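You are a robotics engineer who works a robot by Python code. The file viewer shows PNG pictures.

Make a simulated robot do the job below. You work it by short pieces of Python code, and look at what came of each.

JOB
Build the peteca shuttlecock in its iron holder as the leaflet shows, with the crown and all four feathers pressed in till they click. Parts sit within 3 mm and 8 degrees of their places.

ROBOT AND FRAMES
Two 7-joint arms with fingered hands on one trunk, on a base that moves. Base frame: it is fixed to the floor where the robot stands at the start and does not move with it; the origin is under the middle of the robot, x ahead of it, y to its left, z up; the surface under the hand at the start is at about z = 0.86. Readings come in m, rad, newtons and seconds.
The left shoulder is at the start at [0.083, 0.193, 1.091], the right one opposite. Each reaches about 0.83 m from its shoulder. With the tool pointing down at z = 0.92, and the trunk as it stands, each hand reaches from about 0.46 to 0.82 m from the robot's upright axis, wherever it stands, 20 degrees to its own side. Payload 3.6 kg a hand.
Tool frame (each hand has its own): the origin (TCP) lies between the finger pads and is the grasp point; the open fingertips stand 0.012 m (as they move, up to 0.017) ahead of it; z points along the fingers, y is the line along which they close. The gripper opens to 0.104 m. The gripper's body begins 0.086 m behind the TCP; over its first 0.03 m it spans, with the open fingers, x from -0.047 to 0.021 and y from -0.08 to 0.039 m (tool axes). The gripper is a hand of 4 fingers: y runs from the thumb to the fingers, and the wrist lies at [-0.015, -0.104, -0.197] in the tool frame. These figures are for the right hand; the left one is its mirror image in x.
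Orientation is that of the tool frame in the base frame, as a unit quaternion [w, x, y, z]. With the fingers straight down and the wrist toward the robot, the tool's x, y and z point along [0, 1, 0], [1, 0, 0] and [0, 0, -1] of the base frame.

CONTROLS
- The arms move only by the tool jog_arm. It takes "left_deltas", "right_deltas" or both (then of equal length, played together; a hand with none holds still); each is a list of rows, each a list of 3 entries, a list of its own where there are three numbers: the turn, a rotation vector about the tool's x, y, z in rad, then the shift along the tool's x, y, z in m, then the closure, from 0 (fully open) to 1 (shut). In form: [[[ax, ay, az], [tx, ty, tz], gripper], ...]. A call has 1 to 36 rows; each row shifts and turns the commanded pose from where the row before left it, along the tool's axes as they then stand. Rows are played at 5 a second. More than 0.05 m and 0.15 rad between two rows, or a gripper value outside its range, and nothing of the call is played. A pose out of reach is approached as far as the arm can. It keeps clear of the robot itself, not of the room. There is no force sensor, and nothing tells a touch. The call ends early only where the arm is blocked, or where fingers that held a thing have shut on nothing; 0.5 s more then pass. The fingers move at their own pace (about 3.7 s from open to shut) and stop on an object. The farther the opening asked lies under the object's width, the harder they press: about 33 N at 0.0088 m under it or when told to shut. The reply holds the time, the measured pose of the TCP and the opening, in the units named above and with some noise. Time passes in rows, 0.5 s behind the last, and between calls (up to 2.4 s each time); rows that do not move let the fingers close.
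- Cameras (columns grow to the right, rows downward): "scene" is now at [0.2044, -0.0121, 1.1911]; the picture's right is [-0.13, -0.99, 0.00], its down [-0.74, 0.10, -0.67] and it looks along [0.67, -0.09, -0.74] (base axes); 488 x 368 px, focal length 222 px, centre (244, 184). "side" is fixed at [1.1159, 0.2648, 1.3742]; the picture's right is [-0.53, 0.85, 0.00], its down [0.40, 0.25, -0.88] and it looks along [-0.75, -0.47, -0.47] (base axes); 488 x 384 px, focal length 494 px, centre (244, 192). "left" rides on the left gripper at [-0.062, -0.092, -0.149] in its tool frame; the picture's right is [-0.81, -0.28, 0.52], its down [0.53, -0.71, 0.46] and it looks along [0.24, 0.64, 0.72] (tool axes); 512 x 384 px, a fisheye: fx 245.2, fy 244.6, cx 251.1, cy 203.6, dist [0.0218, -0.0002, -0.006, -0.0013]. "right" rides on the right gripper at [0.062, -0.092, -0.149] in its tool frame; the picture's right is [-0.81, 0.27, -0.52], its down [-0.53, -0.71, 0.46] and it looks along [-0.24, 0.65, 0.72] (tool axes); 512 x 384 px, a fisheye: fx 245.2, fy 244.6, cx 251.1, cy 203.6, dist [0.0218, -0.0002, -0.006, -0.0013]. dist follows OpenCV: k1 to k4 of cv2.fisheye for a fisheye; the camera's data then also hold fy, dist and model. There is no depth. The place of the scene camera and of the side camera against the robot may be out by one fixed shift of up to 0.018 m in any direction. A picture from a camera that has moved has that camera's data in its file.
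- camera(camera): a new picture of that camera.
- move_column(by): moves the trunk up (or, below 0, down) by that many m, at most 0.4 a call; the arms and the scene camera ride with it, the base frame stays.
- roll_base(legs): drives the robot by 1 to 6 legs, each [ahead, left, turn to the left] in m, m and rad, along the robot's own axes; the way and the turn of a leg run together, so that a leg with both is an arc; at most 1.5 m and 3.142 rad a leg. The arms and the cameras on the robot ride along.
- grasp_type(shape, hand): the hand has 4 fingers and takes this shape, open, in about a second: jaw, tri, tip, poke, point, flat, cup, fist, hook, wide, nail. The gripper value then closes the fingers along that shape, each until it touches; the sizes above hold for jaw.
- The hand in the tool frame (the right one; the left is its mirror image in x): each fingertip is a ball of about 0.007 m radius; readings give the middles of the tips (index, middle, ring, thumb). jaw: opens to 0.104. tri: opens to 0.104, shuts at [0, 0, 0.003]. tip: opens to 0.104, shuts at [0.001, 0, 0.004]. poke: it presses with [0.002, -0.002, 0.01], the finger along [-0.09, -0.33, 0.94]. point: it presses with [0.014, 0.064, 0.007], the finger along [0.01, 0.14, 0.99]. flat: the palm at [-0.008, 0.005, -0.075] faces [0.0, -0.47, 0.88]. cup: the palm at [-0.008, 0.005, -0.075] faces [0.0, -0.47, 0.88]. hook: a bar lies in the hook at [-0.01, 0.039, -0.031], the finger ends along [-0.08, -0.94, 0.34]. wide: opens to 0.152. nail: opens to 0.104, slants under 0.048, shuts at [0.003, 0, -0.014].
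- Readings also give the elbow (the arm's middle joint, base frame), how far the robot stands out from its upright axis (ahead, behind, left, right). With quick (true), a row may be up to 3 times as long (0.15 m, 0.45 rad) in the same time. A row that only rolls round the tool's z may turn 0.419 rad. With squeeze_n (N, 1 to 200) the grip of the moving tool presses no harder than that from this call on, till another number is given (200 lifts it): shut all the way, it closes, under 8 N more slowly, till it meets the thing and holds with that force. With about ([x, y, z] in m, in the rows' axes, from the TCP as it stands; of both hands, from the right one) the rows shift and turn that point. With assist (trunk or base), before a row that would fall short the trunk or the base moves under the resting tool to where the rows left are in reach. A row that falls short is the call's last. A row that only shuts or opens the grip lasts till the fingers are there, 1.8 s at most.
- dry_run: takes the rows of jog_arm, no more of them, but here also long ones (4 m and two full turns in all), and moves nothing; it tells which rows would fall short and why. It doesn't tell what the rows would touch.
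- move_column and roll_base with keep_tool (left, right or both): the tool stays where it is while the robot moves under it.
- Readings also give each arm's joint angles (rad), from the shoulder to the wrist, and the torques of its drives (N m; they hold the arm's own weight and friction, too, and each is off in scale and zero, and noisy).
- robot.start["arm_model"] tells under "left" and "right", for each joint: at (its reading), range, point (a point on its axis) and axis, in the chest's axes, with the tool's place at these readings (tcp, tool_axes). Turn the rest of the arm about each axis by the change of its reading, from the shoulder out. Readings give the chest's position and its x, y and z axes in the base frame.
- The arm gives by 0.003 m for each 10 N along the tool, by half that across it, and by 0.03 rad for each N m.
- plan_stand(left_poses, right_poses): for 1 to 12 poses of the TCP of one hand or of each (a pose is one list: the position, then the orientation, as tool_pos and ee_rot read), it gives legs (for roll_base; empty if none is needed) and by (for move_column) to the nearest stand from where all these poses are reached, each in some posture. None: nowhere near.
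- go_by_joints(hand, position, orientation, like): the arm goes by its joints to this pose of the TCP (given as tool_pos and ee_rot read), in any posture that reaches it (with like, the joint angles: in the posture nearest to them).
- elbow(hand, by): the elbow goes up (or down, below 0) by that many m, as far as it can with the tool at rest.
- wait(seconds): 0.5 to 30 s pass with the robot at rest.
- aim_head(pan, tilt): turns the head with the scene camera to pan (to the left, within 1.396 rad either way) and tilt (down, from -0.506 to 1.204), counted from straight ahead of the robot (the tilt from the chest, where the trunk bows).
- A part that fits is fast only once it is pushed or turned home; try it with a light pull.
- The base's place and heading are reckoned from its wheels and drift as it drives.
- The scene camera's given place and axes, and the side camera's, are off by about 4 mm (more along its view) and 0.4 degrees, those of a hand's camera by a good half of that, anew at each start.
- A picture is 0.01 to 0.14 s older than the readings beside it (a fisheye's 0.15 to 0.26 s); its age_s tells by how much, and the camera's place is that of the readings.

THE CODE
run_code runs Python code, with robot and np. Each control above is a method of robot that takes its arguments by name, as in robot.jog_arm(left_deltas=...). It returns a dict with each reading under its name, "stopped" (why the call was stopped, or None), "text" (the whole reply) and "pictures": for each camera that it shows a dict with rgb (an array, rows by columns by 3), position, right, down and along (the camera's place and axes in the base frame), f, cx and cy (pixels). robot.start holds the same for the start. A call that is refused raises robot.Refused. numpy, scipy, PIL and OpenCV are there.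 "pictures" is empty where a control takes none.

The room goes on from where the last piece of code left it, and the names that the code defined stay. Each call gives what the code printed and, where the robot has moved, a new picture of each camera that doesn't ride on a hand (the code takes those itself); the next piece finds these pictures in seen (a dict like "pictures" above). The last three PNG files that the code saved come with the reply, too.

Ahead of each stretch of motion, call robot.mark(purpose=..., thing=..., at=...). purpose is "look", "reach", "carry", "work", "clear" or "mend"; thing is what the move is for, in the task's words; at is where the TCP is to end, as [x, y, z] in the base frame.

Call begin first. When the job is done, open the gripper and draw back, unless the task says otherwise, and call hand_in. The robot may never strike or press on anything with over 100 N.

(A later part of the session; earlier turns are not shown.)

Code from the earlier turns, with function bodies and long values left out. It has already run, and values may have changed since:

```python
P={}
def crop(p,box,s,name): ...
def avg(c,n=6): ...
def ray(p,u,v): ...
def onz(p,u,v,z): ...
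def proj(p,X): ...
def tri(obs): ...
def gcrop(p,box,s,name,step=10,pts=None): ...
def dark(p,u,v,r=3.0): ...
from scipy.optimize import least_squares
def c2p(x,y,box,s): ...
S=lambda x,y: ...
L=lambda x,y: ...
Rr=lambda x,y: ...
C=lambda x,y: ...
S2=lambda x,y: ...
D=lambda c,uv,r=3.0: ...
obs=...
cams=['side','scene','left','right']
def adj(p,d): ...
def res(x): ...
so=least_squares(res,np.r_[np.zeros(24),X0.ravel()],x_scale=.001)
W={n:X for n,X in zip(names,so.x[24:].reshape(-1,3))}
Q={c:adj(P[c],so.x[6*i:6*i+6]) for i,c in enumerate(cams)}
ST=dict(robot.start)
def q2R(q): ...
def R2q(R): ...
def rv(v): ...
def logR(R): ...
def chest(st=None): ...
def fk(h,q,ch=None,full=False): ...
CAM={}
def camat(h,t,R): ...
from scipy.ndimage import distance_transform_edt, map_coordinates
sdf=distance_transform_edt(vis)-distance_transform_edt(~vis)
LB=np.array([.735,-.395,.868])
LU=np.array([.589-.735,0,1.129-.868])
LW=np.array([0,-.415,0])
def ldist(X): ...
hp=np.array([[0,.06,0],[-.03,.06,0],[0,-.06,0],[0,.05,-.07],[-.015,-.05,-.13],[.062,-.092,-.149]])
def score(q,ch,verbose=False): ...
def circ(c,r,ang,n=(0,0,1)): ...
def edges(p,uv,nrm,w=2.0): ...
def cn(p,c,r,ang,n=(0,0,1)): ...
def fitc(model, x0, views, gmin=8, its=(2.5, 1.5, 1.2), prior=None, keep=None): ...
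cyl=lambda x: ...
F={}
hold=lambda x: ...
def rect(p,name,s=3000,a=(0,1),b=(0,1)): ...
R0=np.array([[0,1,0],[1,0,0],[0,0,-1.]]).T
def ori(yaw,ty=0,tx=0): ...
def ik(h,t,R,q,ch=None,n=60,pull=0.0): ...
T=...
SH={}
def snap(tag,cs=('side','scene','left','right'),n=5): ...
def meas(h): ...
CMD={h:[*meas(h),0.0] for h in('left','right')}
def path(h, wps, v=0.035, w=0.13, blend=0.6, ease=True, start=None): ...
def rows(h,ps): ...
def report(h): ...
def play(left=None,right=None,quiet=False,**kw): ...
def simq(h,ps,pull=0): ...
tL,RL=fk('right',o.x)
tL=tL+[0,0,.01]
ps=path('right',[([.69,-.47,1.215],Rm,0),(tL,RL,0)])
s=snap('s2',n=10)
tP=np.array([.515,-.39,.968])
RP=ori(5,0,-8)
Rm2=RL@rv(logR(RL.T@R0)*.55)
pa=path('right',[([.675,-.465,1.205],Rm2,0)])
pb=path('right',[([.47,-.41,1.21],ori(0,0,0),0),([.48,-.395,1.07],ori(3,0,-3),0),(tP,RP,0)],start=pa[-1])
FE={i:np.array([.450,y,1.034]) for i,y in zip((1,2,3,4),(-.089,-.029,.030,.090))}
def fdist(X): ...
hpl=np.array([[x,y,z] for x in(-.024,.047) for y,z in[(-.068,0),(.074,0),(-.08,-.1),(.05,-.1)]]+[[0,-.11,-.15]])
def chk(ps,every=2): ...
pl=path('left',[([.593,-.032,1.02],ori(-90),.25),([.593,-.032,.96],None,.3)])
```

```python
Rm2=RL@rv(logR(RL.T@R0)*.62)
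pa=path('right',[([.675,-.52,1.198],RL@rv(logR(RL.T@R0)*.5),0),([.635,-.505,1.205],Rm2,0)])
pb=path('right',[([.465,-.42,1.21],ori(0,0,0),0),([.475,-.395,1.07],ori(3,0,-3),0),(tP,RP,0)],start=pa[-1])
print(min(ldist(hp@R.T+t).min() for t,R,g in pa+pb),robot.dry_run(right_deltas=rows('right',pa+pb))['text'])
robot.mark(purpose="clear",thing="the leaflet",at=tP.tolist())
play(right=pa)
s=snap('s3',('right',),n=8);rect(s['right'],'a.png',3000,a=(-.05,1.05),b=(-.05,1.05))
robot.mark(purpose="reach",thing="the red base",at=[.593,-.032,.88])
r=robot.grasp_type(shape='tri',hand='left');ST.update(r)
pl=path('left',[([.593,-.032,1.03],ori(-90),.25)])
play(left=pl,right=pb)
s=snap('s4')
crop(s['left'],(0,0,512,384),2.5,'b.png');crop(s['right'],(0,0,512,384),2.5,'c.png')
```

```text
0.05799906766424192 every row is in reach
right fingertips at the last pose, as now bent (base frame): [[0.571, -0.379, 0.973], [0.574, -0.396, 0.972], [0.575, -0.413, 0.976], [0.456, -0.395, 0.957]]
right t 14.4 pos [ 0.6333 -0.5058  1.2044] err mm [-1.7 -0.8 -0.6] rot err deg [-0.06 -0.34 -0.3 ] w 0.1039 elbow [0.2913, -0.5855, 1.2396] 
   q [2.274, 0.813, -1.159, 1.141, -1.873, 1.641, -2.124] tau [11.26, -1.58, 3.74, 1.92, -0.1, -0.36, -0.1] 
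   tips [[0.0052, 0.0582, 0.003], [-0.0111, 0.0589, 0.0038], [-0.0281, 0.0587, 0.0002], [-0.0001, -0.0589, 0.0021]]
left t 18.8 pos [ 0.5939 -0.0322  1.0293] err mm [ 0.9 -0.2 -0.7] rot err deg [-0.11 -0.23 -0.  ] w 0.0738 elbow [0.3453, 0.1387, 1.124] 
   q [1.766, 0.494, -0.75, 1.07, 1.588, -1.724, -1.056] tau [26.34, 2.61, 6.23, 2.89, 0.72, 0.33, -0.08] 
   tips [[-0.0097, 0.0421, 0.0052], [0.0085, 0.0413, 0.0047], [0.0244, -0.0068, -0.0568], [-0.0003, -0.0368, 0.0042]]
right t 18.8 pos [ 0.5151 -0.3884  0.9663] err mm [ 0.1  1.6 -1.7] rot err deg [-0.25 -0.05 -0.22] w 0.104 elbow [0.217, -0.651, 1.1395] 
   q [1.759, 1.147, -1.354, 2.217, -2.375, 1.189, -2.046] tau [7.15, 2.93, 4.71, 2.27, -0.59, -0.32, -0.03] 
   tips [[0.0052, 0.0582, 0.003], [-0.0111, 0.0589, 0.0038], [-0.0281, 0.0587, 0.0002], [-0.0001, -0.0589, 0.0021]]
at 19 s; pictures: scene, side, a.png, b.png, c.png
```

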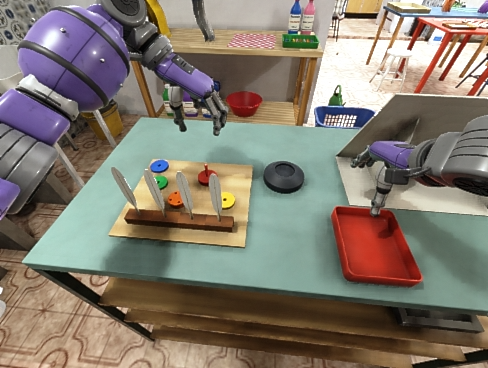

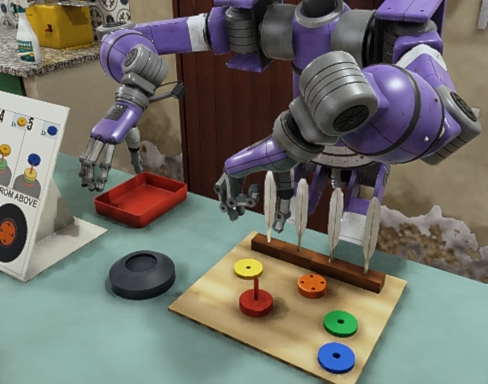

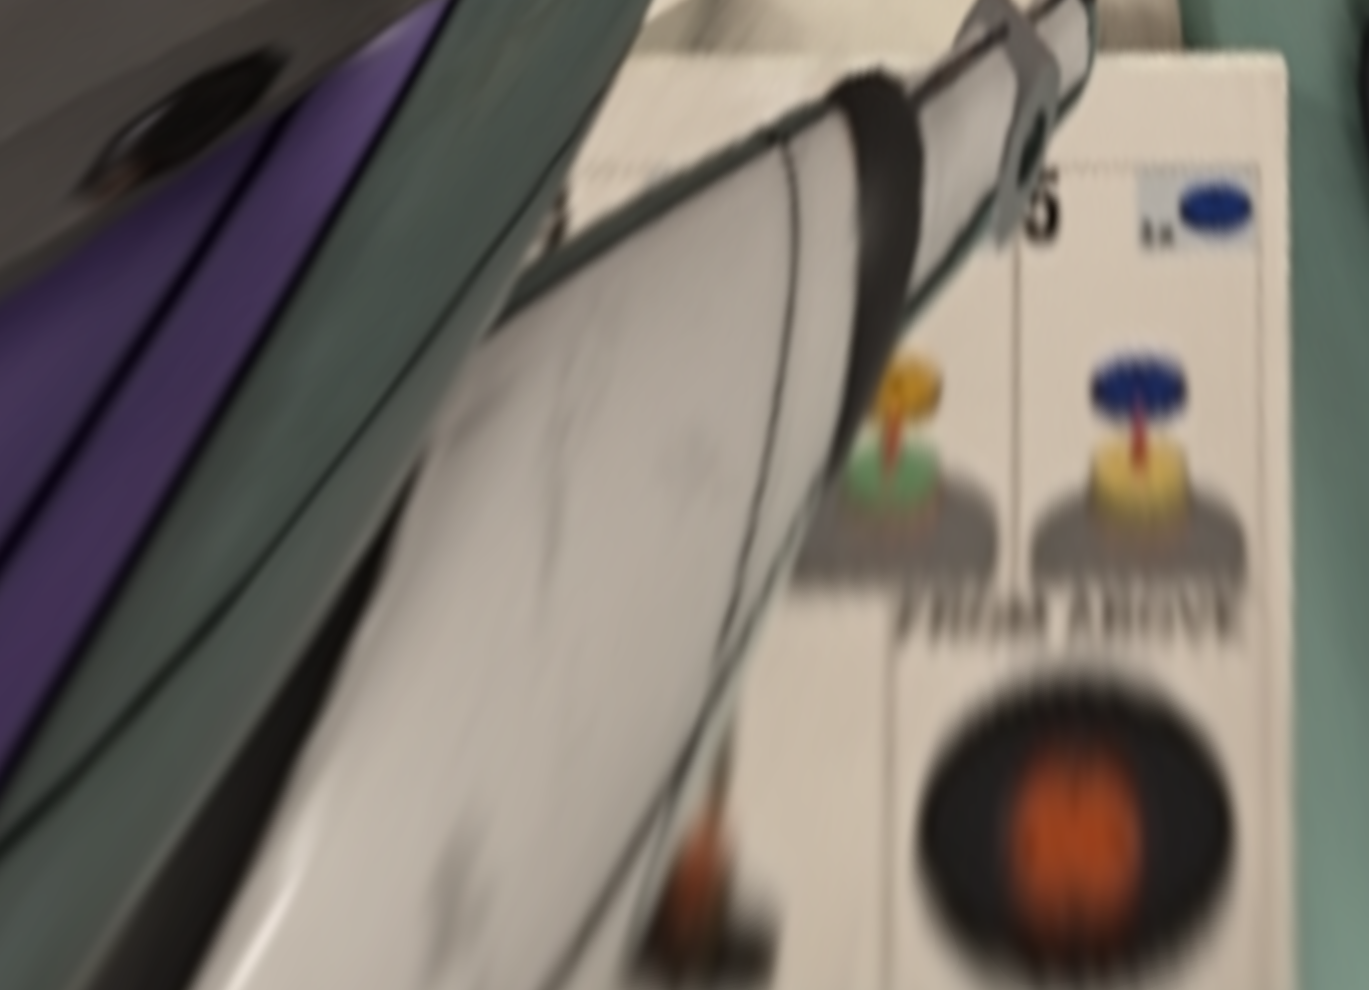

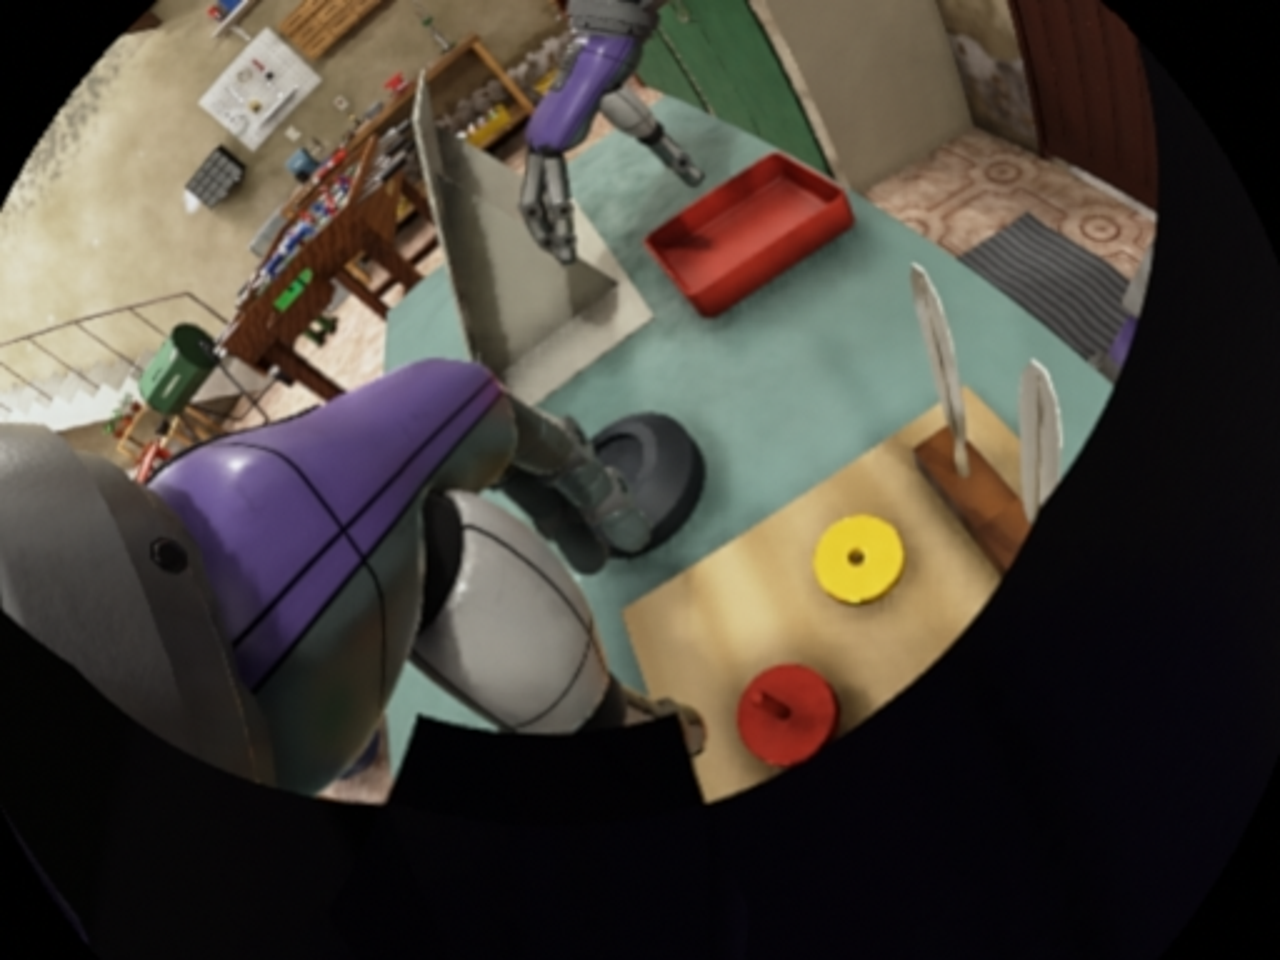

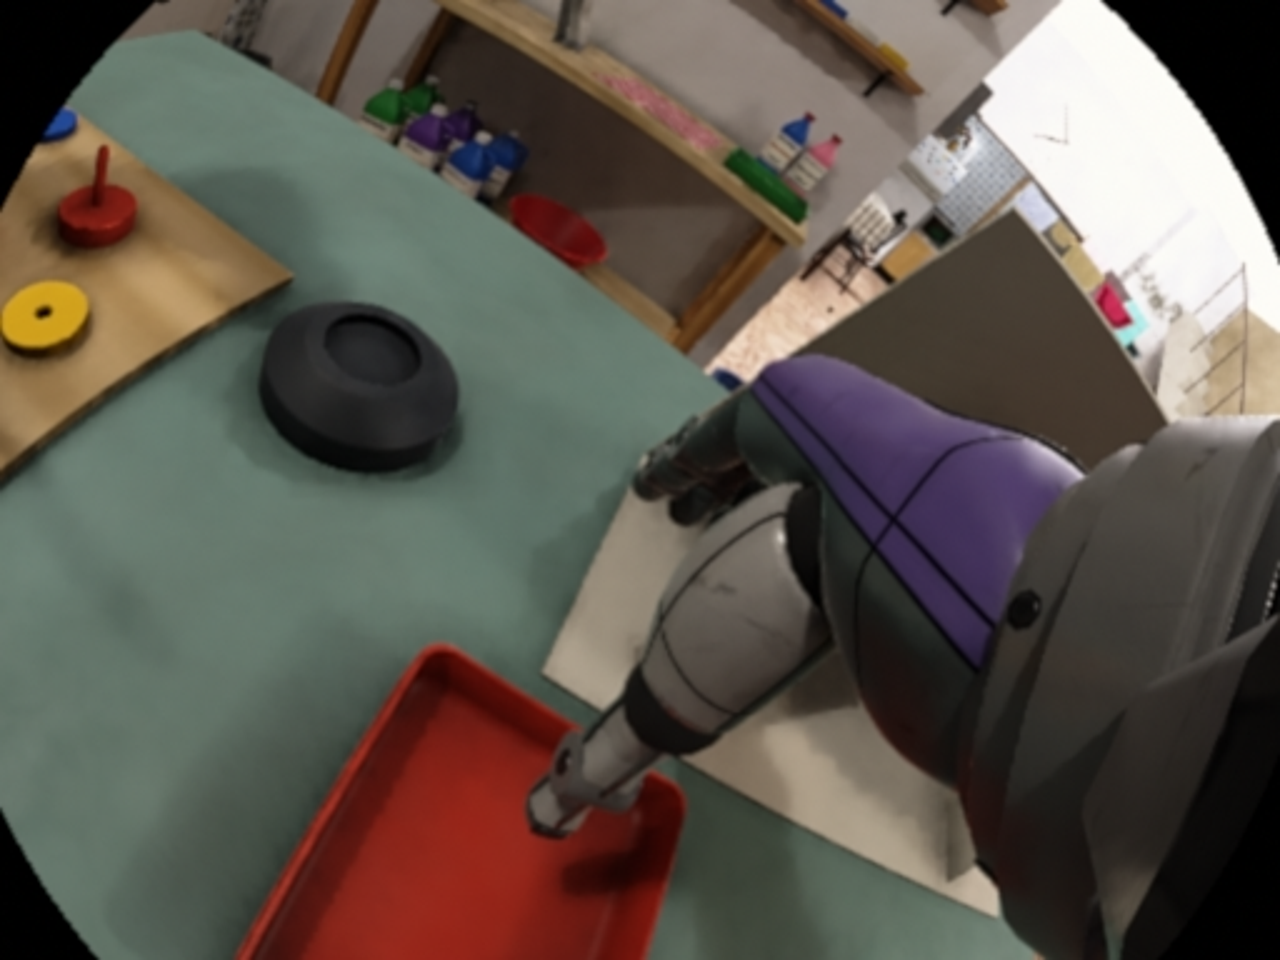

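```python
def ik3(h,t,R,q,j3):
    q=np.array(q,float)
    for a in np.linspace(q[2],j3,8):
        q[2]=a
        for i in range(12):
            p,Rc,pts,axs=fk(h,q,None,True);e=np.r_[t-p,.3*logR(R@Rc.T)]
            J=np.r_[np.cross(axs,p-pts).T,.3*axs.T];J[:,2]=0
            dq=J.T@np.linalg.solve(J@J.T+1e-5*np.eye(6),e);q+=dq*min(1,.3/(np.abs(dq).max()+1e-9))
    return q,np.linalg.norm(e),pts
def segd(X,a,b): u=np.clip((X-a)@(b-a)/((b-a)@(b-a)),0,1); return np.linalg.norm(X-a-u*(b-a))
for n,ys in [('red',(-90,)),('green',(-90,-70)),('yellow',(-105,-120,0,-20)),('blue',(-50,-70)),('crown',(-105,-120)),('hold',(-60,-75)),('f1',(0,)),('f4',(0,)),('holdF',(0,-30,-45))]:
  for y in ys:
    for j3 in(-1.6,-2.0):
        t=np.array(T[n]);R=ori(y);q,e,pts=ik3('left',t,R,ST['left_joint angles'],j3);cp=R@CAM['left']['position']+t
        print(n,y,np.round(q,2),round(e,3),'elb',np.round(pts[3],3),'hand %.3f cam %.3f arm %.3f cam-fore %.3f'%(fdist(hpl@R.T+t),fdist(cp),fdist(np.linspace(pts[4],pts[5],15)),segd(cp,pts[4],pts[5])))
t,R,pts,axs=fk('left',ST['left_joint angles'],full=True);print(segd(R@CAM['left']['position']+t,pts[4],pts[5]))
a=np.linspace(0,6.283,30)
X=np.concatenate([circ(pts[5]+axs[4]*d,.06,a,axs[4]) for d in(.08,.12,.16)]+[pts])
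gcrop(adj(SH['s4']['side'],so.x[:6]),(60,0,488,240),3.5,'a.png',20,proj(Q['side'],X))
gcrop(SH['s4']['scene'],(0,0,300,240),4,'b.png',20,proj(adj(SH['s4']['scene'],so.x[6:12]),X))
```

```text
red -90 [ 1.88  0.6  -1.6   1.01  2.16 -1.18 -1.34] 0.0 elb [0.337 0.159 1.132] hand 0.119 cam 0.083 arm 0.081 cam-fore 0.073
red -90 [ 2.06  0.56 -2.    1.01  2.51 -1.06 -1.47] 0.0 elb [0.345 0.152 1.171] hand 0.119 cam 0.083 arm 0.102 cam-fore 0.080
green -90 [ 1.87  0.83 -1.6   1.    2.22 -1.31 -1.56] 0.0 elb [0.295 0.218 1.137] hand 0.089 cam 0.098 arm 0.134 cam-fore 0.067
green -90 [ 2.06  0.8  -2.    1.    2.51 -1.21 -1.67] 0.0 elb [0.304 0.213 1.17 ] hand 0.089 cam 0.098 arm 0.140 cam-fore 0.075
green -70 [ 1.86  0.97 -1.6   1.25  2.13 -1.03 -1.17] 0.0 elb [0.263 0.248 1.141] hand 0.082 cam 0.062 arm 0.130 cam-fore 0.081
green -70 [ 2.09  0.94 -2.    1.25  2.39 -0.91 -1.28] 0.0 elb [0.273 0.243 1.177] hand 0.082 cam 0.062 arm 0.133 cam-fore 0.085
yellow -105 [ 1.87  0.64 -1.6   1.34  2.09 -1.17 -1.31] 0.0 elb [0.329 0.171 1.13 ] hand 0.046 cam 0.036 arm 0.069 cam-fore 0.074
yellow -105 [ 2.1   0.6  -2.    1.34  2.41 -1.01 -1.46] 0.0 elb [0.34  0.162 1.181] hand 0.046 cam 0.036 arm 0.093 cam-fore 0.082
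yellow -120 [ 1.87  0.55 -1.6   1.19  2.13 -1.36 -1.57] 0.0 elb [0.345 0.144 1.129] hand 0.032 cam 0.064 arm 0.073 cam-fore 0.064
yellow -120 [ 2.08  0.5  -2.    1.19  2.46 -1.21 -1.71] 0.0 elb [0.354 0.135 1.177] hand 0.032 cam 0.064 arm 0.101 cam-fore 0.076
yellow 0 [ 1.79  0.73 -1.6   2.    0.68 -1.32  1.4 ] 0.0 elb [0.311 0.194 1.115] hand 0.004 cam 0.053 arm 0.056 cam-fore 0.092
yellow 0 [ 2.12  0.67 -2.    2.    0.76 -1.14  1.62] 0.0 elb [0.328 0.18  1.187] hand 0.004 cam 0.053 arm 0.056 cam-fore 0.092
yellow -20 [ 1.8   0.82 -1.6   1.98  0.79 -1.05  1.01] 0.0 elb [0.295 0.215 1.121] hand 0.000 cam 0.038 arm 0.050 cam-fore 0.092
yellow -20 [ 2.12  0.76 -2.    1.98  0.82 -0.87  1.22] 0.0 elb [0.311 0.204 1.185] hand 0.000 cam 0.038 arm 0.050 cam-fore 0.092
blue -50 [ 1.87  0.86 -1.6   1.03  2.07 -0.91 -0.93] 0.0 elb [0.29  0.224 1.138] hand 0.123 cam 0.084 arm 0.138 cam-fore 0.087
blue -50 [ 2.06  0.83 -2.    1.03  2.39 -0.8  -1.04] 0.0 elb [0.298 0.219 1.171] hand 0.123 cam 0.084 arm 0.144 cam-fore 0.089
blue -70 [ 1.87  0.68 -1.6   0.64  2.25 -1.23 -1.43] 0.0 elb [0.325 0.18  1.133] hand 0.149 cam 0.118 arm 0.134 cam-fore 0.071
blue -70 [ 2.    0.65 -2.    0.64  2.6  -1.16 -1.52] 0.0 elb [0.33  0.176 1.155] hand 0.149 cam 0.118 arm 0.141 cam-fore 0.076
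crown -105 [ 1.86  0.86 -1.6   1.33  2.15 -1.29 -1.52] 0.0 elb [0.289 0.225 1.137] hand 0.019 cam 0.036 arm 0.088 cam-fore 0.068
crown -105 [ 2.1   0.82 -2.    1.33  2.41 -1.15 -1.64] 0.0 elb [0.299 0.218 1.179] hand 0.019 cam 0.036 arm 0.096 cam-fore 0.077
crown -120 [ 1.87  0.76 -1.6   1.2   2.15 -1.47 -1.75] 0.0 elb [0.309 0.202 1.135] hand 0.003 cam 0.062 arm 0.088 cam-fore 0.063
crown -120 [ 2.09  0.73 -2.    1.2   2.42 -1.34 -1.86] 0.0 elb [0.318 0.195 1.177] hand 0.003 cam 0.062 arm 0.100 cam-fore 0.073
hold -60 [ 1.92  0.26 -1.6   1.1   1.66 -0.83 -0.28] 0.0 elb [0.374 0.059 1.14 ] hand 0.128 cam 0.115 arm 0.095 cam-fore 0.092
hold -60 [ 2.13  0.21 -2.    1.1   2.07 -0.62 -0.37] 0.0 elb [0.378 0.048 1.192] hand 0.128 cam 0.115 arm 0.126 cam-fore 0.092
hold -75 [ 1.93  0.19 -1.6   0.9   1.94 -0.95 -0.76] 0.0 elb [0.377 0.037 1.141] hand 0.145 cam 0.112 arm 0.097 cam-fore 0.088
hold -75 [ 2.09  0.15 -2.    0.9   2.39 -0.8  -0.89] 0.0 elb [0.38  0.027 1.182] hand 0.145 cam 0.112 arm 0.127 cam-fore 0.090
f1 0 [ 2.28  0.8  -1.6   2.31  1.14 -1.53  1.53] 0.0 elb [0.299 0.211 1.233] hand 0.068 cam 0.187 arm 0.229 cam-fore 0.092
f1 0 [ 2.65  0.74 -2.    2.31  1.22 -1.26  1.64] 0.0 elb [0.279 0.197 1.309] hand 0.068 cam 0.187 arm 0.229 cam-fore 0.092
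f4 0 [ 2.28  1.4  -1.6   2.29  1.22 -1.29  0.94] 0.0 elb [0.145 0.31  1.197] hand 0.069 cam 0.180 arm 0.229 cam-fore 0.092
f4 0 [ 2.65  1.39 -2.    2.29  1.24 -1.23  0.96] 0.0 elb [0.141 0.309 1.216] hand 0.069 cam 0.180 arm 0.229 cam-fore 0.092
holdF 0 [ 2.32  0.15 -1.6   1.26  1.24 -1.38  1.14] 0.0 elb [0.369 0.026 1.263] hand 0.152 cam 0.301 arm 0.245 cam-fore 0.092
holdF 0 [ 2.57  0.1  -2.    1.26  1.58 -1.11  1.19] 0.0 elb [0.345 0.011 1.324] hand 0.152 cam 0.301 arm 0.281 cam-fore 0.092
holdF -30 [ 2.31  0.26 -1.6   1.26  1.48 -1.12  0.54] 0.0 elb [0.366 0.059 1.258] hand 0.165 cam 0.264 arm 0.242 cam-fore 0.092
holdF -30 [ 2.54  0.2  -2.    1.26  1.83 -0.86  0.52] 0.0 elb [0.346 0.045 1.317] hand 0.165 cam 0.264 arm 0.276 cam-fore 0.092
holdF -45 [ 2.3   0.27 -1.6   1.18  1.69 -1.06  0.15] 0.0 elb [0.367 0.061 1.255] hand 0.163 cam 0.251 arm 0.239 cam-fore 0.092
holdF -45 [ 2.52  0.22 -2.    1.18  2.08 -0.83  0.07] 0.0 elb [0.35  0.048 1.309] hand 0.163 cam 0.251 arm 0.276 cam-fore 0.092
0.040560042973110895
at 19 s; pictures: a.png, b.png
```

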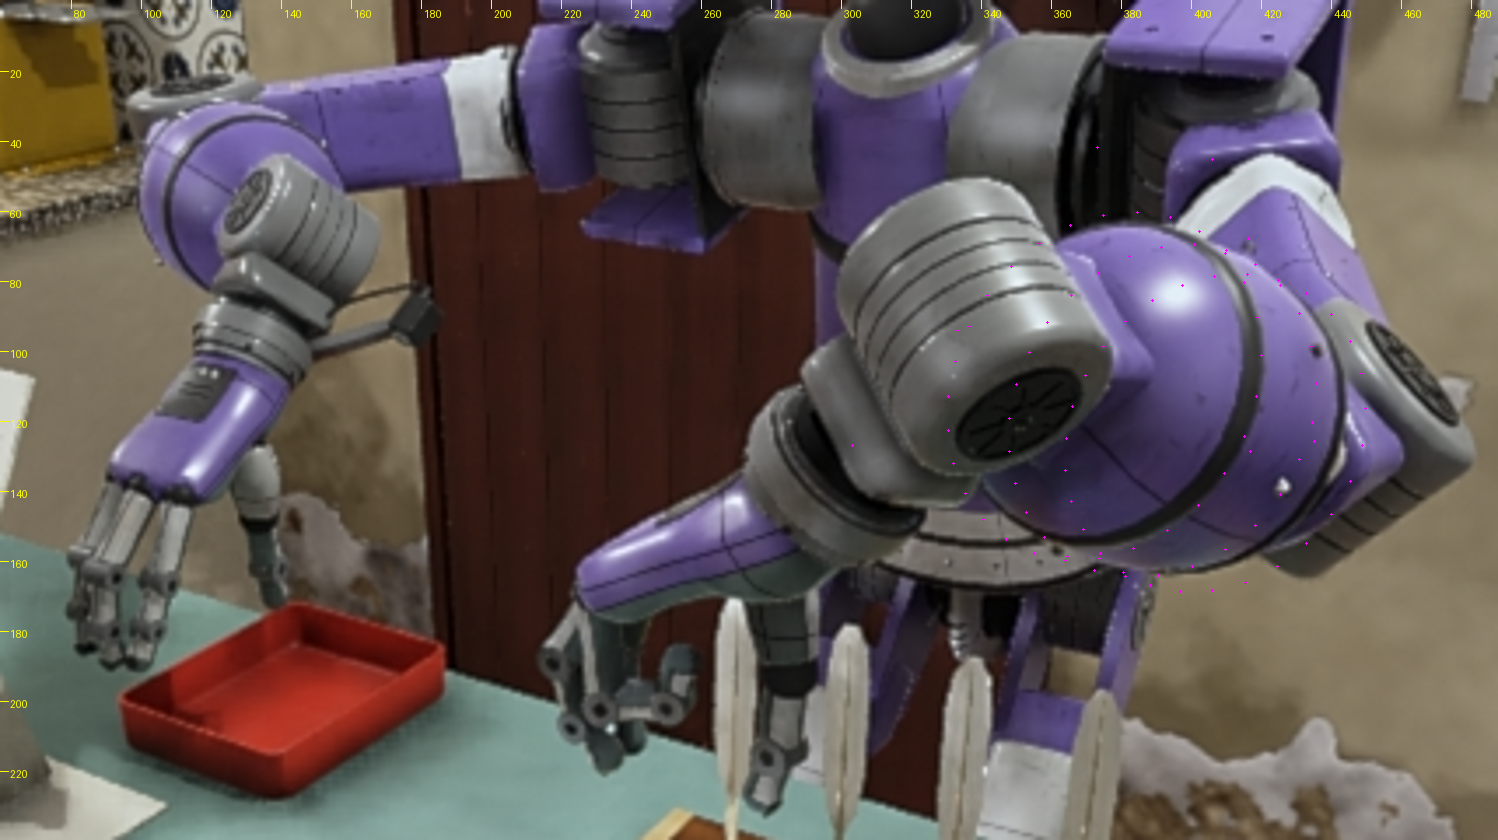

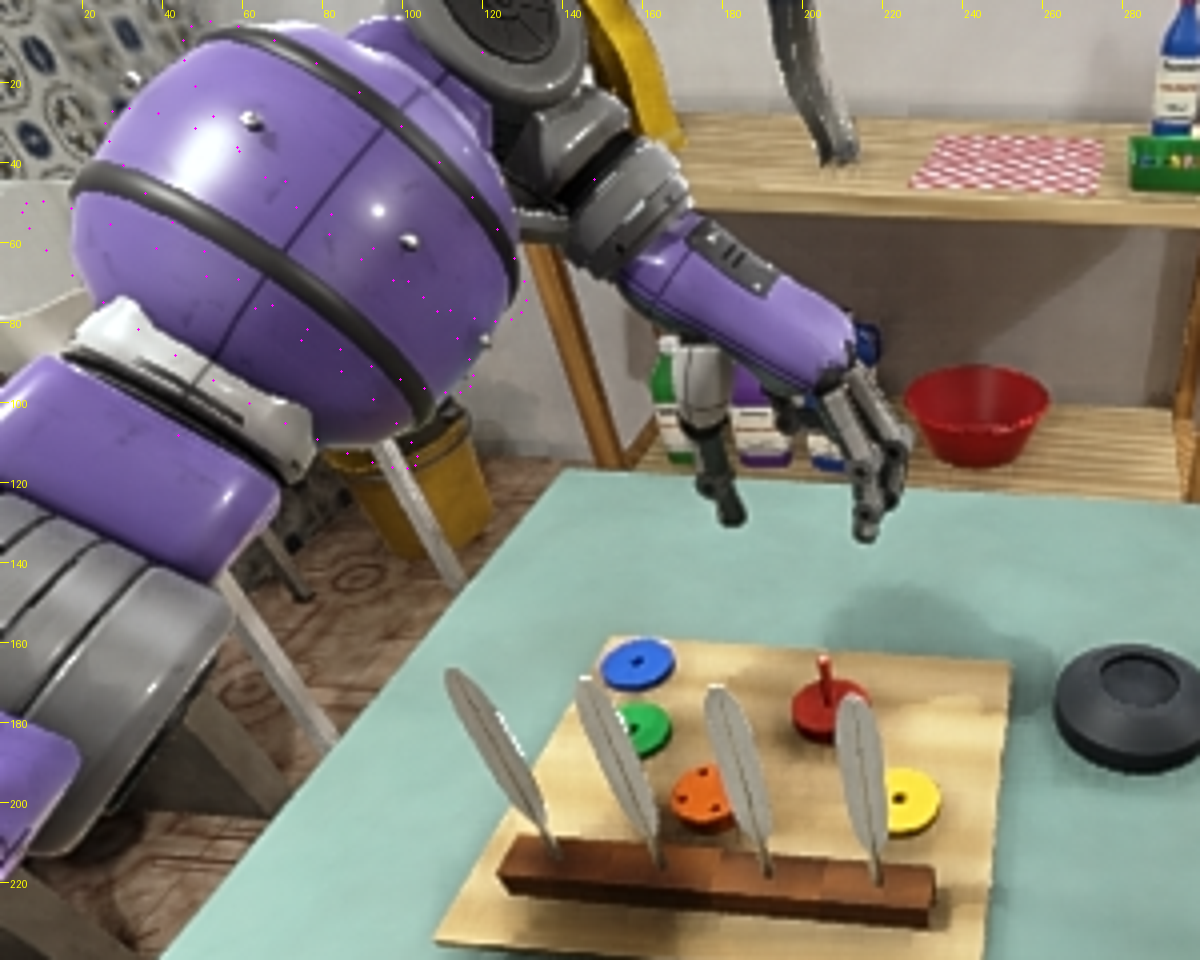

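```python
q,e,pts=ik3('left',CMD['left'][0],CMD['left'][1],ST['left_joint angles'],-1.95);by=pts[3][2]-ST['left_elbow'][2];print(q,by)
r=robot.elbow(hand='left',by=float(by));ST.update(r);print(r['stopped']);report('left');print(ST['chest position'],ST['robot x, y, heading'])
s=snap('s5')
gcrop(s['left'],(200,80,512,384),4.5,'a.png');gcrop(s['right'],(0,30,220,210),6,'b.png');gcrop(s['scene'],(100,150,320,255),7,'c.png')
```

```text
[ 2.3182  0.5996 -1.95    1.0639  2.4932 -1.2636 -1.2874] 0.11791635604343065
None
left t 20.6 pos [ 0.5934 -0.0318  1.0295] err mm [ 0.4  0.2 -0.5] rot err deg [ 0.23 -0.34 -0.  ] w 0.0807 elbow [0.3327, 0.1611, 1.2376] 
   q [2.29, 0.607, -1.904, 1.07, 2.449, -1.267, -1.272] tau [26.62, -0.09, 7.36, -2.25, 0.72, -0.02, -0.09] 
   tips [[-0.0075, 0.0468, 0.0048], [0.009, 0.0449, 0.0033], [0.0253, -0.0074, -0.0552], [0.0001, -0.0467, 0.003]]
[0.0506, -0.1869, 1.1903] [-0.0049, -0.1859, 0.001]
at 21 s; pictures: scene, side, a.png, b.png, c.png
```

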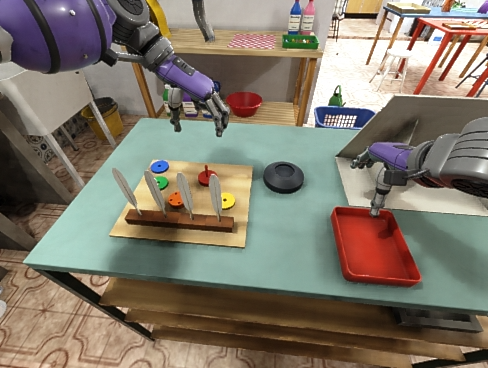

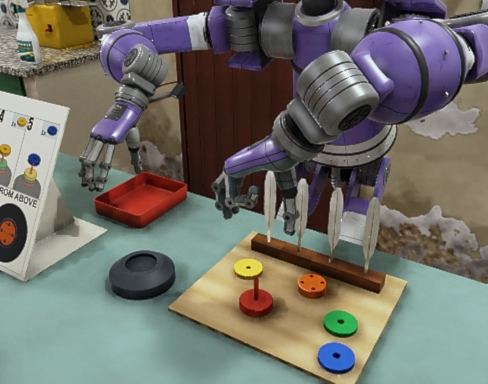

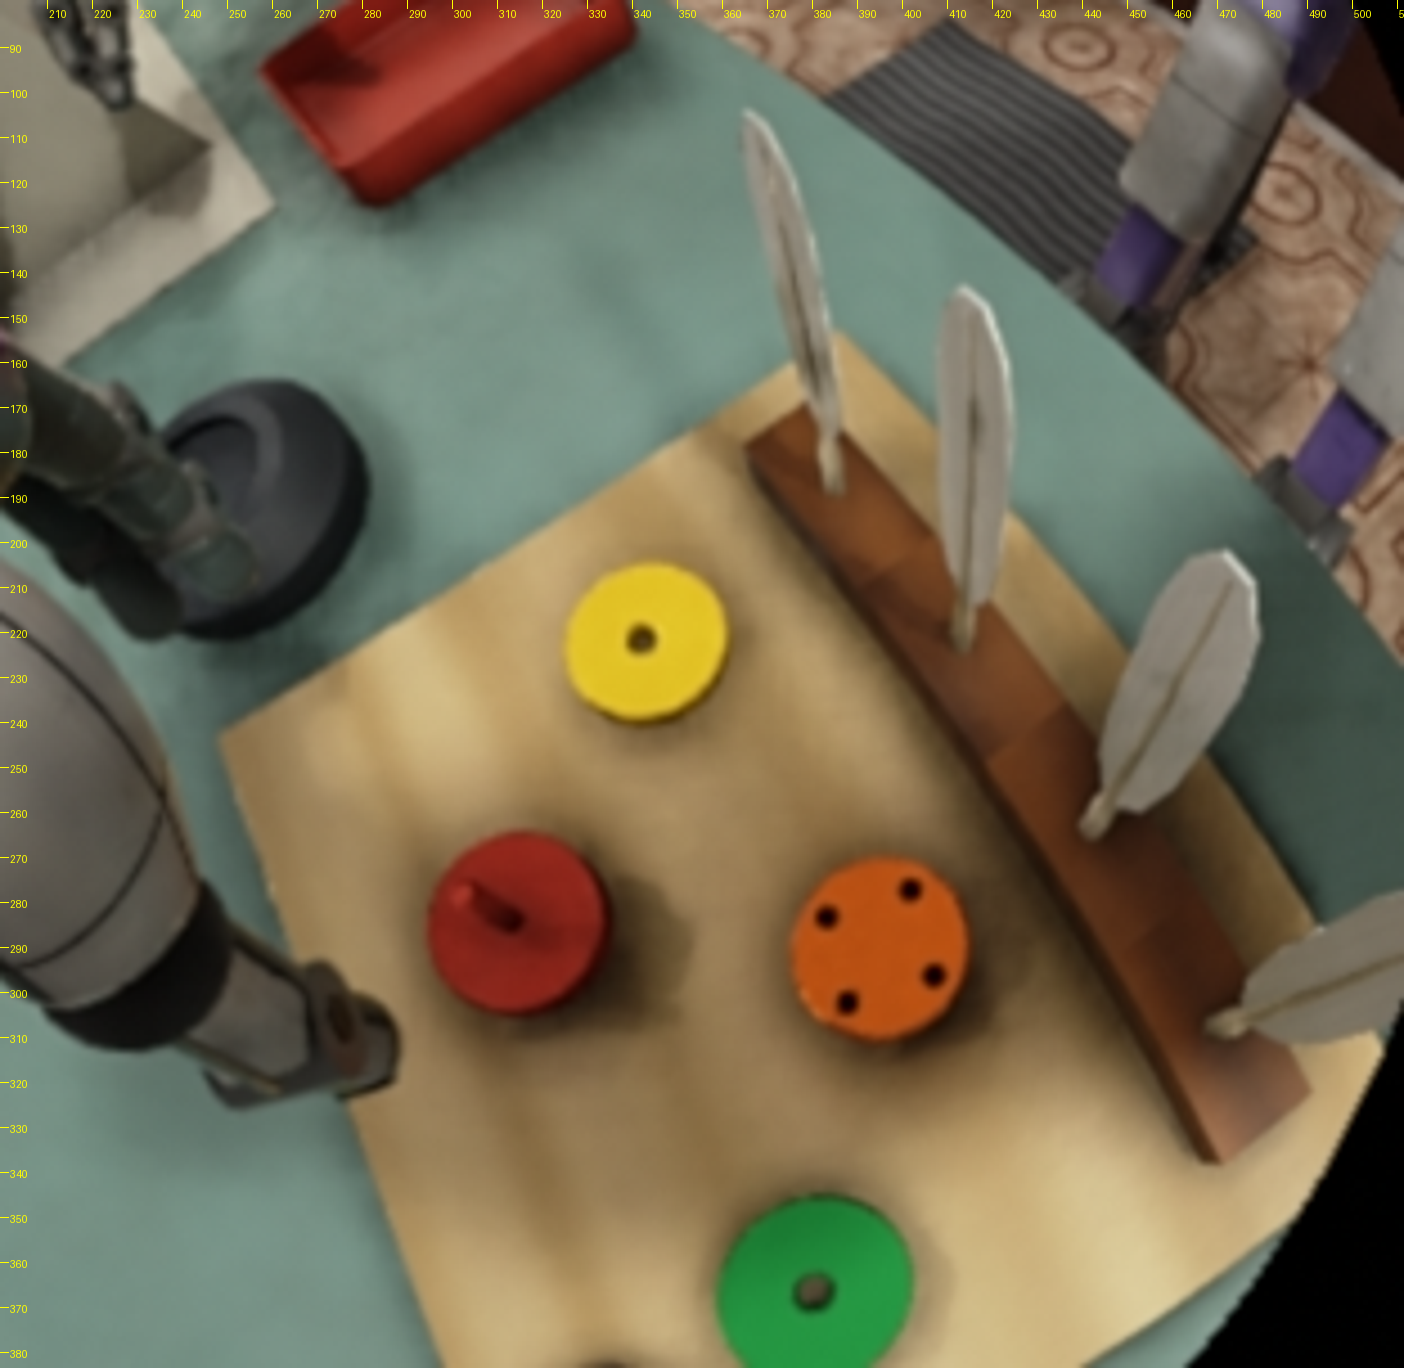

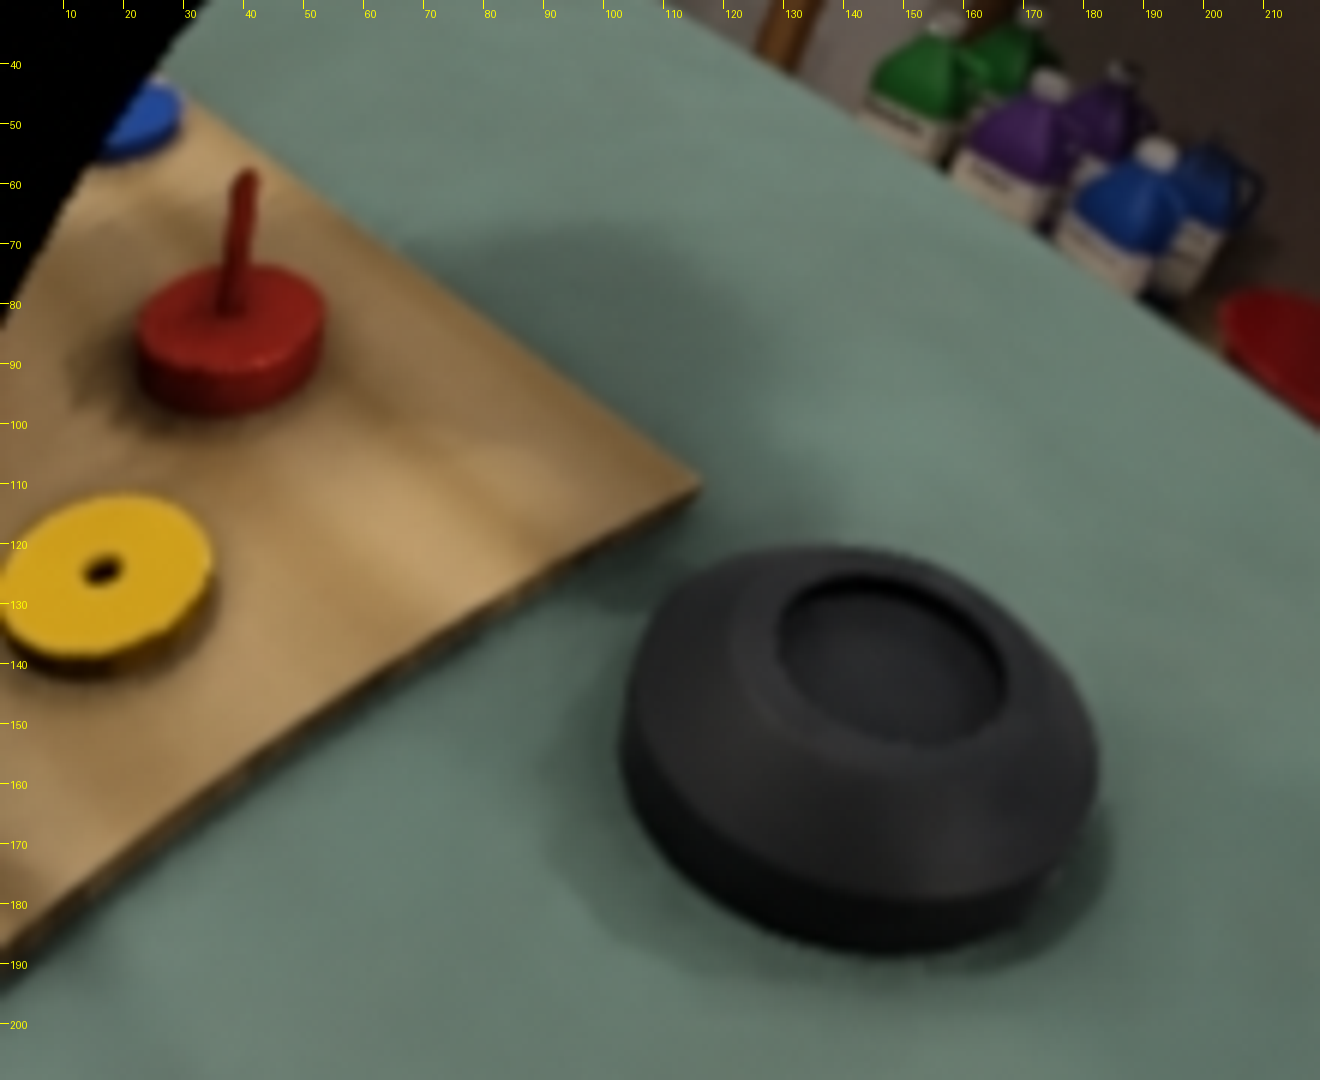

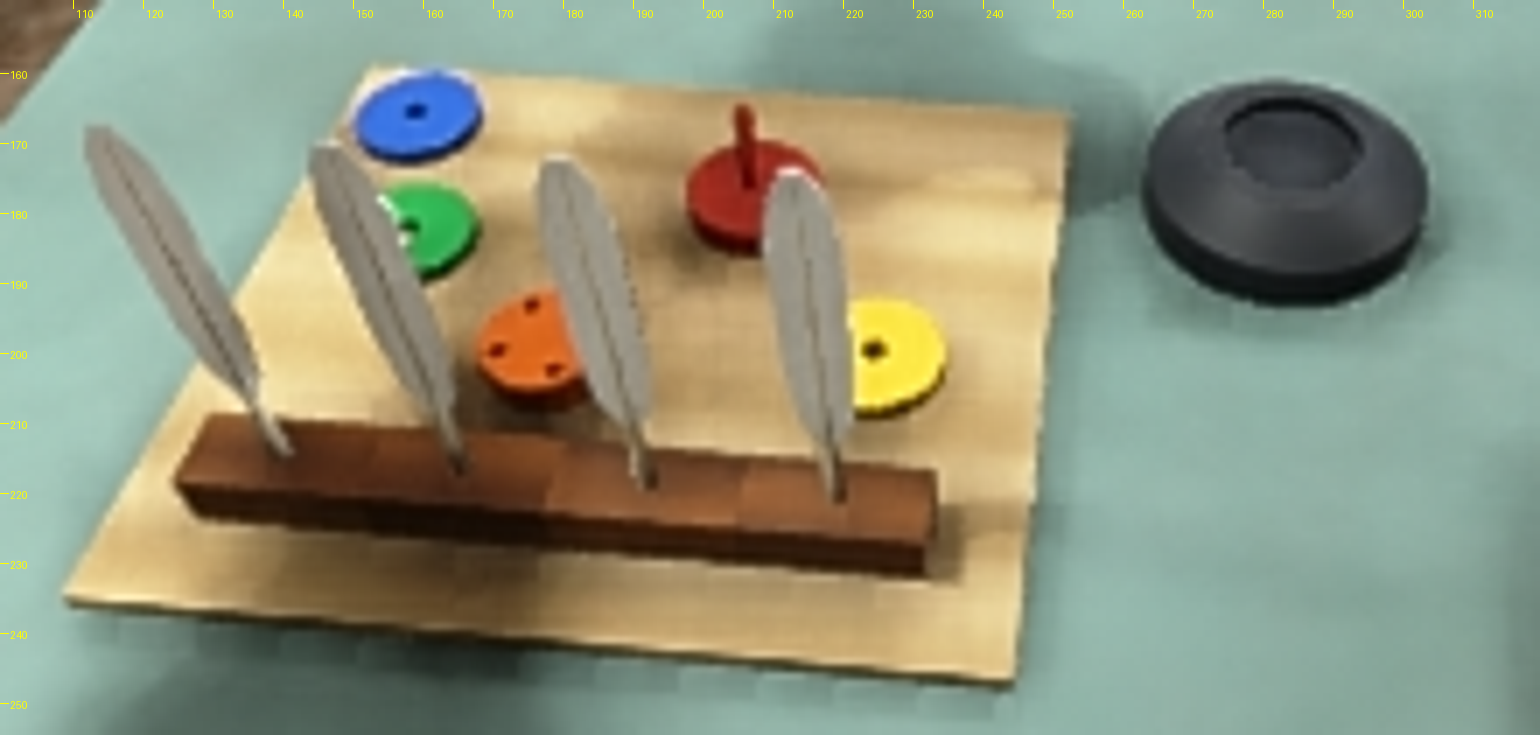

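```python
for c in P: P[c]['cam']=c
SH['s0']=dict(P)
OB={}  # (tag,cam)->{name:(u,v,sig)}
for n in obs:
    if n in('blue','green','yellow'): continue
    for c,uv in obs[n].items(): OB.setdefault(('s0',c),{})[n]=(*uv,.2 if n[0]=='c' else (1.0 if n[0] in 'fp' else .6))
def add(tag,c,d,box,s_,sig=.6):
    for n,xy in d.items():
        uv=c2p(*xy,box,s_)
        if n in('cA','cB','cC','cD'): OB.setdefault((tag,c),{})[n]=(*dark(SH[tag][c],*uv,3.8 if c=='left' else 2.2),.2)
        else: OB.setdefault((tag,c),{})[n]=(*uv,1.0 if n[0] in 'fp' else sig)
add('s5','left',dict(cA=(826,916),cB=(847,1002),cC=(933,975),cD=(910,889),bFR=(217,738),bNR=(842,330),rFRt=(744,444),rFLt=(1222,1164),rNLt=(1314,1091),f1b=(834,486),f2b=(962,643),f3b=(1091,830),f4b=(1217,1024),f1t=(751,112),f2t=(970,291),f3t=(1236,562),pin=(461,893)),(200,80),4.5)
add('s5','right',dict(bFR=(704,480),pin=(249,172)),(0,30),6)
add('s5','scene',dict(cB=(531,303),cC=(497,349),cD=(553,370),bFL=(370,65),bFR=(1073,114),bNL=(60,597),bNR=(1016,680),rFLt=(212,414),rNLt=(174,483),rFRt=(936,471),rNRt=(938,545),pin=(743,105),f1t=(791,172),f2t=(557,159),f3t=(325,144),f4t=(97,127),f1b=(837,498),f2b=(648,486),f3b=(461,468),f4b=(287,453)),(100,150),7)
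RAD={'blue':.0245,'green':.0245,'yellow':.0245,'crown':.0225,'red':.0254,'holder':.026}
for n in RAD: W[n]=F[n][:3].copy()
def cobs(p,c0,r,wh='all',its=(3,2,1.2),keep=None):
    x,e,M=fitc(lambda x:[(np.r_[x[:2],c0[2]],x[2],wh)],[c0[0],c0[1],r],[p],gmin=3,its=its,prior=lambda x:np.array([(x[2]-r)/.0015]),keep=keep)
    return proj(p,np.r_[x[:2],c0[2]])[0],x[2],e
def cadj(p,d):  # correction in camera axes
    A=np.stack([p['right'],p['down'],p['along']],1);A2=A@rv(d[3:6]);q=dict(p);q['position']=p['position']+A@d[:3];q['right'],q['down'],q['along']=A2.T;return q
CAL={c:np.zeros(6) for c in cams};CAL['odo']=np.zeros(3);CAL['k']=np.zeros(4)
def cal(p,tag=None,C_=None):
    C_=C_ or CAL;c=p['cam'];q=cadj(p,C_[c])
    if tag=='s0' and c!='side':
        Rz=rv([0,0,C_['odo'][2]]);q['position']=Rz@q['position']+[*C_['odo'][:2],0]
        for k in('right','down','along'):q[k]=Rz@q[k]
    if (tag,c) in C_: q=adj(q,C_[(tag,c)])
    return q
def bundle(verbose=True):
    keys=[k for k in OB if k[1]!='side'];nm=sorted({n for k in OB for n in OB[k]})
    def un(x):
        C_={c:x[6*i:6*i+6] for i,c in enumerate(cams)};C_['odo']=x[24:27]
        for i,k in enumerate(keys):C_[k]=x[27+6*i:33+6*i]
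        return C_,dict(zip(nm,x[27+6*len(keys):].reshape(-1,3)))
    def f(x):
        C_,X=un(x);r=[]
        for (tag,c),d in OB.items():
            o=np.array(list(d.values()));r.append(((proj(cal(SH[tag][c],tag,C_),np.array([X[n] for n in d]))-o[:,:2])/o[:,2:]).ravel())
        for c in cams: r+=[C_[c][:3]/(.011 if c[0]=='s' else .002),C_[c][3:]/(.007 if c[0]=='s' else .0045)]
        r.append(C_['odo']/.005)
        for k in keys: r+=[C_[k][:3]/(.0003 if k[1]=='left' else .0005 if k[1]=='right' else .002),C_[k][3:]/.001]
        r.append(np.array([X['blue'][2]-X['green'][2],X['yellow'][2]-X['green'][2]])/.0002)
        r.append(np.array([X[n][2]-X['bFR'][2] for n in('bFL','bNL','bNR')]+[X[n][2]-X['rFRt'][2] for n in('rFLt','rNLt','rNRt')])/.0002)
        return np.concatenate(r)
    x0=np.concatenate([CAL[c] for c in cams]+[CAL['odo']]+[CAL.get(k,np.zeros(6)) for k in keys]+[W[n] for n in nm])
    o=least_squares(f,x0,x_scale=.001,loss='soft_l1',f_scale=2,max_nfev=30);C_,X=un(o.x);CAL.update(C_);W.update(X)
    sd=np.sqrt(np.diag(np.linalg.pinv(o.jac.T@o.jac)));Cs,Xs=un(sd)
    if verbose:
        print('cost',o.cost,len(o.fun)-len(x0))
        for c in cams+['odo']:print(c,CAL[c],Cs[c])
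        for n in nm: print(n,W[n],np.round(Xs[n]*1000,1))
        for (tag,c),d in OB.items():
            for n,v in d.items():
                e=proj(cal(SH[tag][c],tag),W[n])[0]-v[:2]
                if np.abs(e).max()>2.5*v[2]: print('  out',tag,c,n,e.round(1))
def addc(tag,c,ns,sig=.2):
    for n in ns:
        p=cal(SH[tag][c],tag);uv,r,e=cobs(p,W[n],RAD[n]);OB.setdefault((tag,c),{})[n]=(*uv,sig if n!='holder' else .35);print(tag,c,n,(uv-proj(p,W[n])[0]).round(1),round(r,4),round(e,2))
for c in cams:
    for n in RAD:
        if (c,n) in[('scene','red'),('scene','crown'),('right','crown')]: continue
        uv,r,e=cobs(Q[c],W[n],RAD[n]);OB[('s0',c)][n]=(*uv,.25 if n!='holder' else .35)
bundle(False)
addc('s5','left',['red','yellow','green','crown']);addc('s5','right',['red','yellow','holder']);addc('s5','scene',['blue','yellow','holder'])
addc('s1','left',['red','yellow','crown','holder']);addc('s1','right',['red','yellow','green','blue','holder']);addc('s2','right',['holder'])
bundle()
```

```text
s5 left red [ 0.2 -0.3] 0.0255 0.17
s5 left yellow [-0.1 -0.1] 0.0248 0.08
s5 left green [ 0.2 -0.6] 0.0249 0.08
s5 left crown [0.  0.7] 0.0225 0.19
s5 right red [0.3 0.4] 0.0257 0.17
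s5 right yellow [0.4 0. ] 0.025 0.09
s5 right holder [-0.   0.6] 0.0262 0.07
s5 scene blue [0.2 0.7] 0.0264 0.33
s5 scene yellow [ 0.3 -0.2] 0.0241 0.23
s5 scene holder [-0.2 -0.2] 0.0261 0.1
s1 left red [-0.6  0.7] 0.0268 0.16
s1 left yellow [-1.2  0.5] 0.0244 0.08
s1 left crown [-1.7  0. ] 0.0226 0.13
s1 left holder [-1.2  0.3] 0.0266 0.08
s1 right red [-0.5 -0.9] 0.0256 0.09
s1 right yellow [-0.5 -1.2] 0.0247 0.08
s1 right green [ 0.2 -0.5] 0.027 0.19
s1 right blue [ 0.2 -0.5] 0.0264 0.2
s1 right holder [-0.6 -1. ] 0.0266 0.07
s2 right holder [-0.1 -0.1] 0.0261 0.13
cost 54.218701891444 215
side [ 0.0037 -0.0153  0.0025 -0.0017 -0.0014 -0.001 ] [0.0027 0.0031 0.002  0.0035 0.0032 0.0024]
scene [-0.0041 -0.0012 -0.0086 -0.0048  0.0048 -0.0009] [0.0021 0.0023 0.0022 0.0032 0.0029 0.0022]
left [ 0.0014  0.0003  0.0025  0.0051 -0.0049  0.0025] [0.0012 0.0013 0.0014 0.0026 0.0024 0.0022]
right [ 0.003   0.0022 -0.0025  0.0004 -0.0088  0.0035] [0.0013 0.0012 0.0014 0.0023 0.0024 0.0019]
odo [ 0.0012 -0.0042  0.0018] [0.0007 0.0011 0.0015]
bFL [0.6666 0.1494 0.867 ] [1.3 1.2 1.6]
bFR [ 0.6677 -0.1507  0.867 ] [0.8 0.8 1.6]
bNL [0.4064 0.1463 0.867 ] [1.3 1.1 1.6]
bNR [ 0.408  -0.1529  0.867 ] [0.9 0.9 1.6]
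blue [0.6284 0.1116 0.8758] [0.8 0.8 1.6]
cA [0.5201 0.0074 0.8841] [0.7 0.7 1.6]
cB [0.5259 0.0294 0.8845] [0.7 0.7 1.6]
cC [0.5041 0.035  0.8843] [0.7 0.7 1.6]
cD [0.4983 0.0131 0.884 ] [0.7 0.7 1.6]
crown [0.5125 0.0212 0.8839] [0.7 0.7 1.6]
f1b [ 0.4523 -0.0937  0.8892] [1.  1.1 2. ]
f1t [ 0.4521 -0.0921  1.0304] [1.  1.1 1.7]
f2b [ 0.4519 -0.0326  0.8895] [1. 1. 2.]
f2t [ 0.452  -0.0328  1.03  ] [1.  1.  1.6]
f3b [0.4519 0.0275 0.8893] [1.1 1.  2. ]
f3t [0.4516 0.027  1.0299] [1.  0.9 1.7]
f4b [0.451  0.0866 0.8905] [1.1 1.1 2. ]
f4t [0.4502 0.086  1.0308] [1.4 1.2 1.8]
green [0.5641 0.0913 0.8759] [0.7 0.7 1.5]
holder [ 0.6277 -0.2382  0.8941] [0.7 0.7 1.5]
pin [ 0.5948 -0.0352  0.9236] [1.  0.9 1.8]
rFLt [0.465  0.1162 0.8895] [1.  0.9 1.6]
rFRt [ 0.466  -0.1223  0.8895] [0.8 0.8 1.6]
rNLt [0.4371 0.1163 0.8895] [1.  0.9 1.6]
rNRt [ 0.4393 -0.1236  0.8895] [1.1 1.1 1.6]
red [ 0.5943 -0.0353  0.8833] [0.6 0.6 1.5]
yellow [ 0.5236 -0.0926  0.8762] [0.6 0.6 1.5]
at 21 s; pictures: none, as the robot has not moved
```

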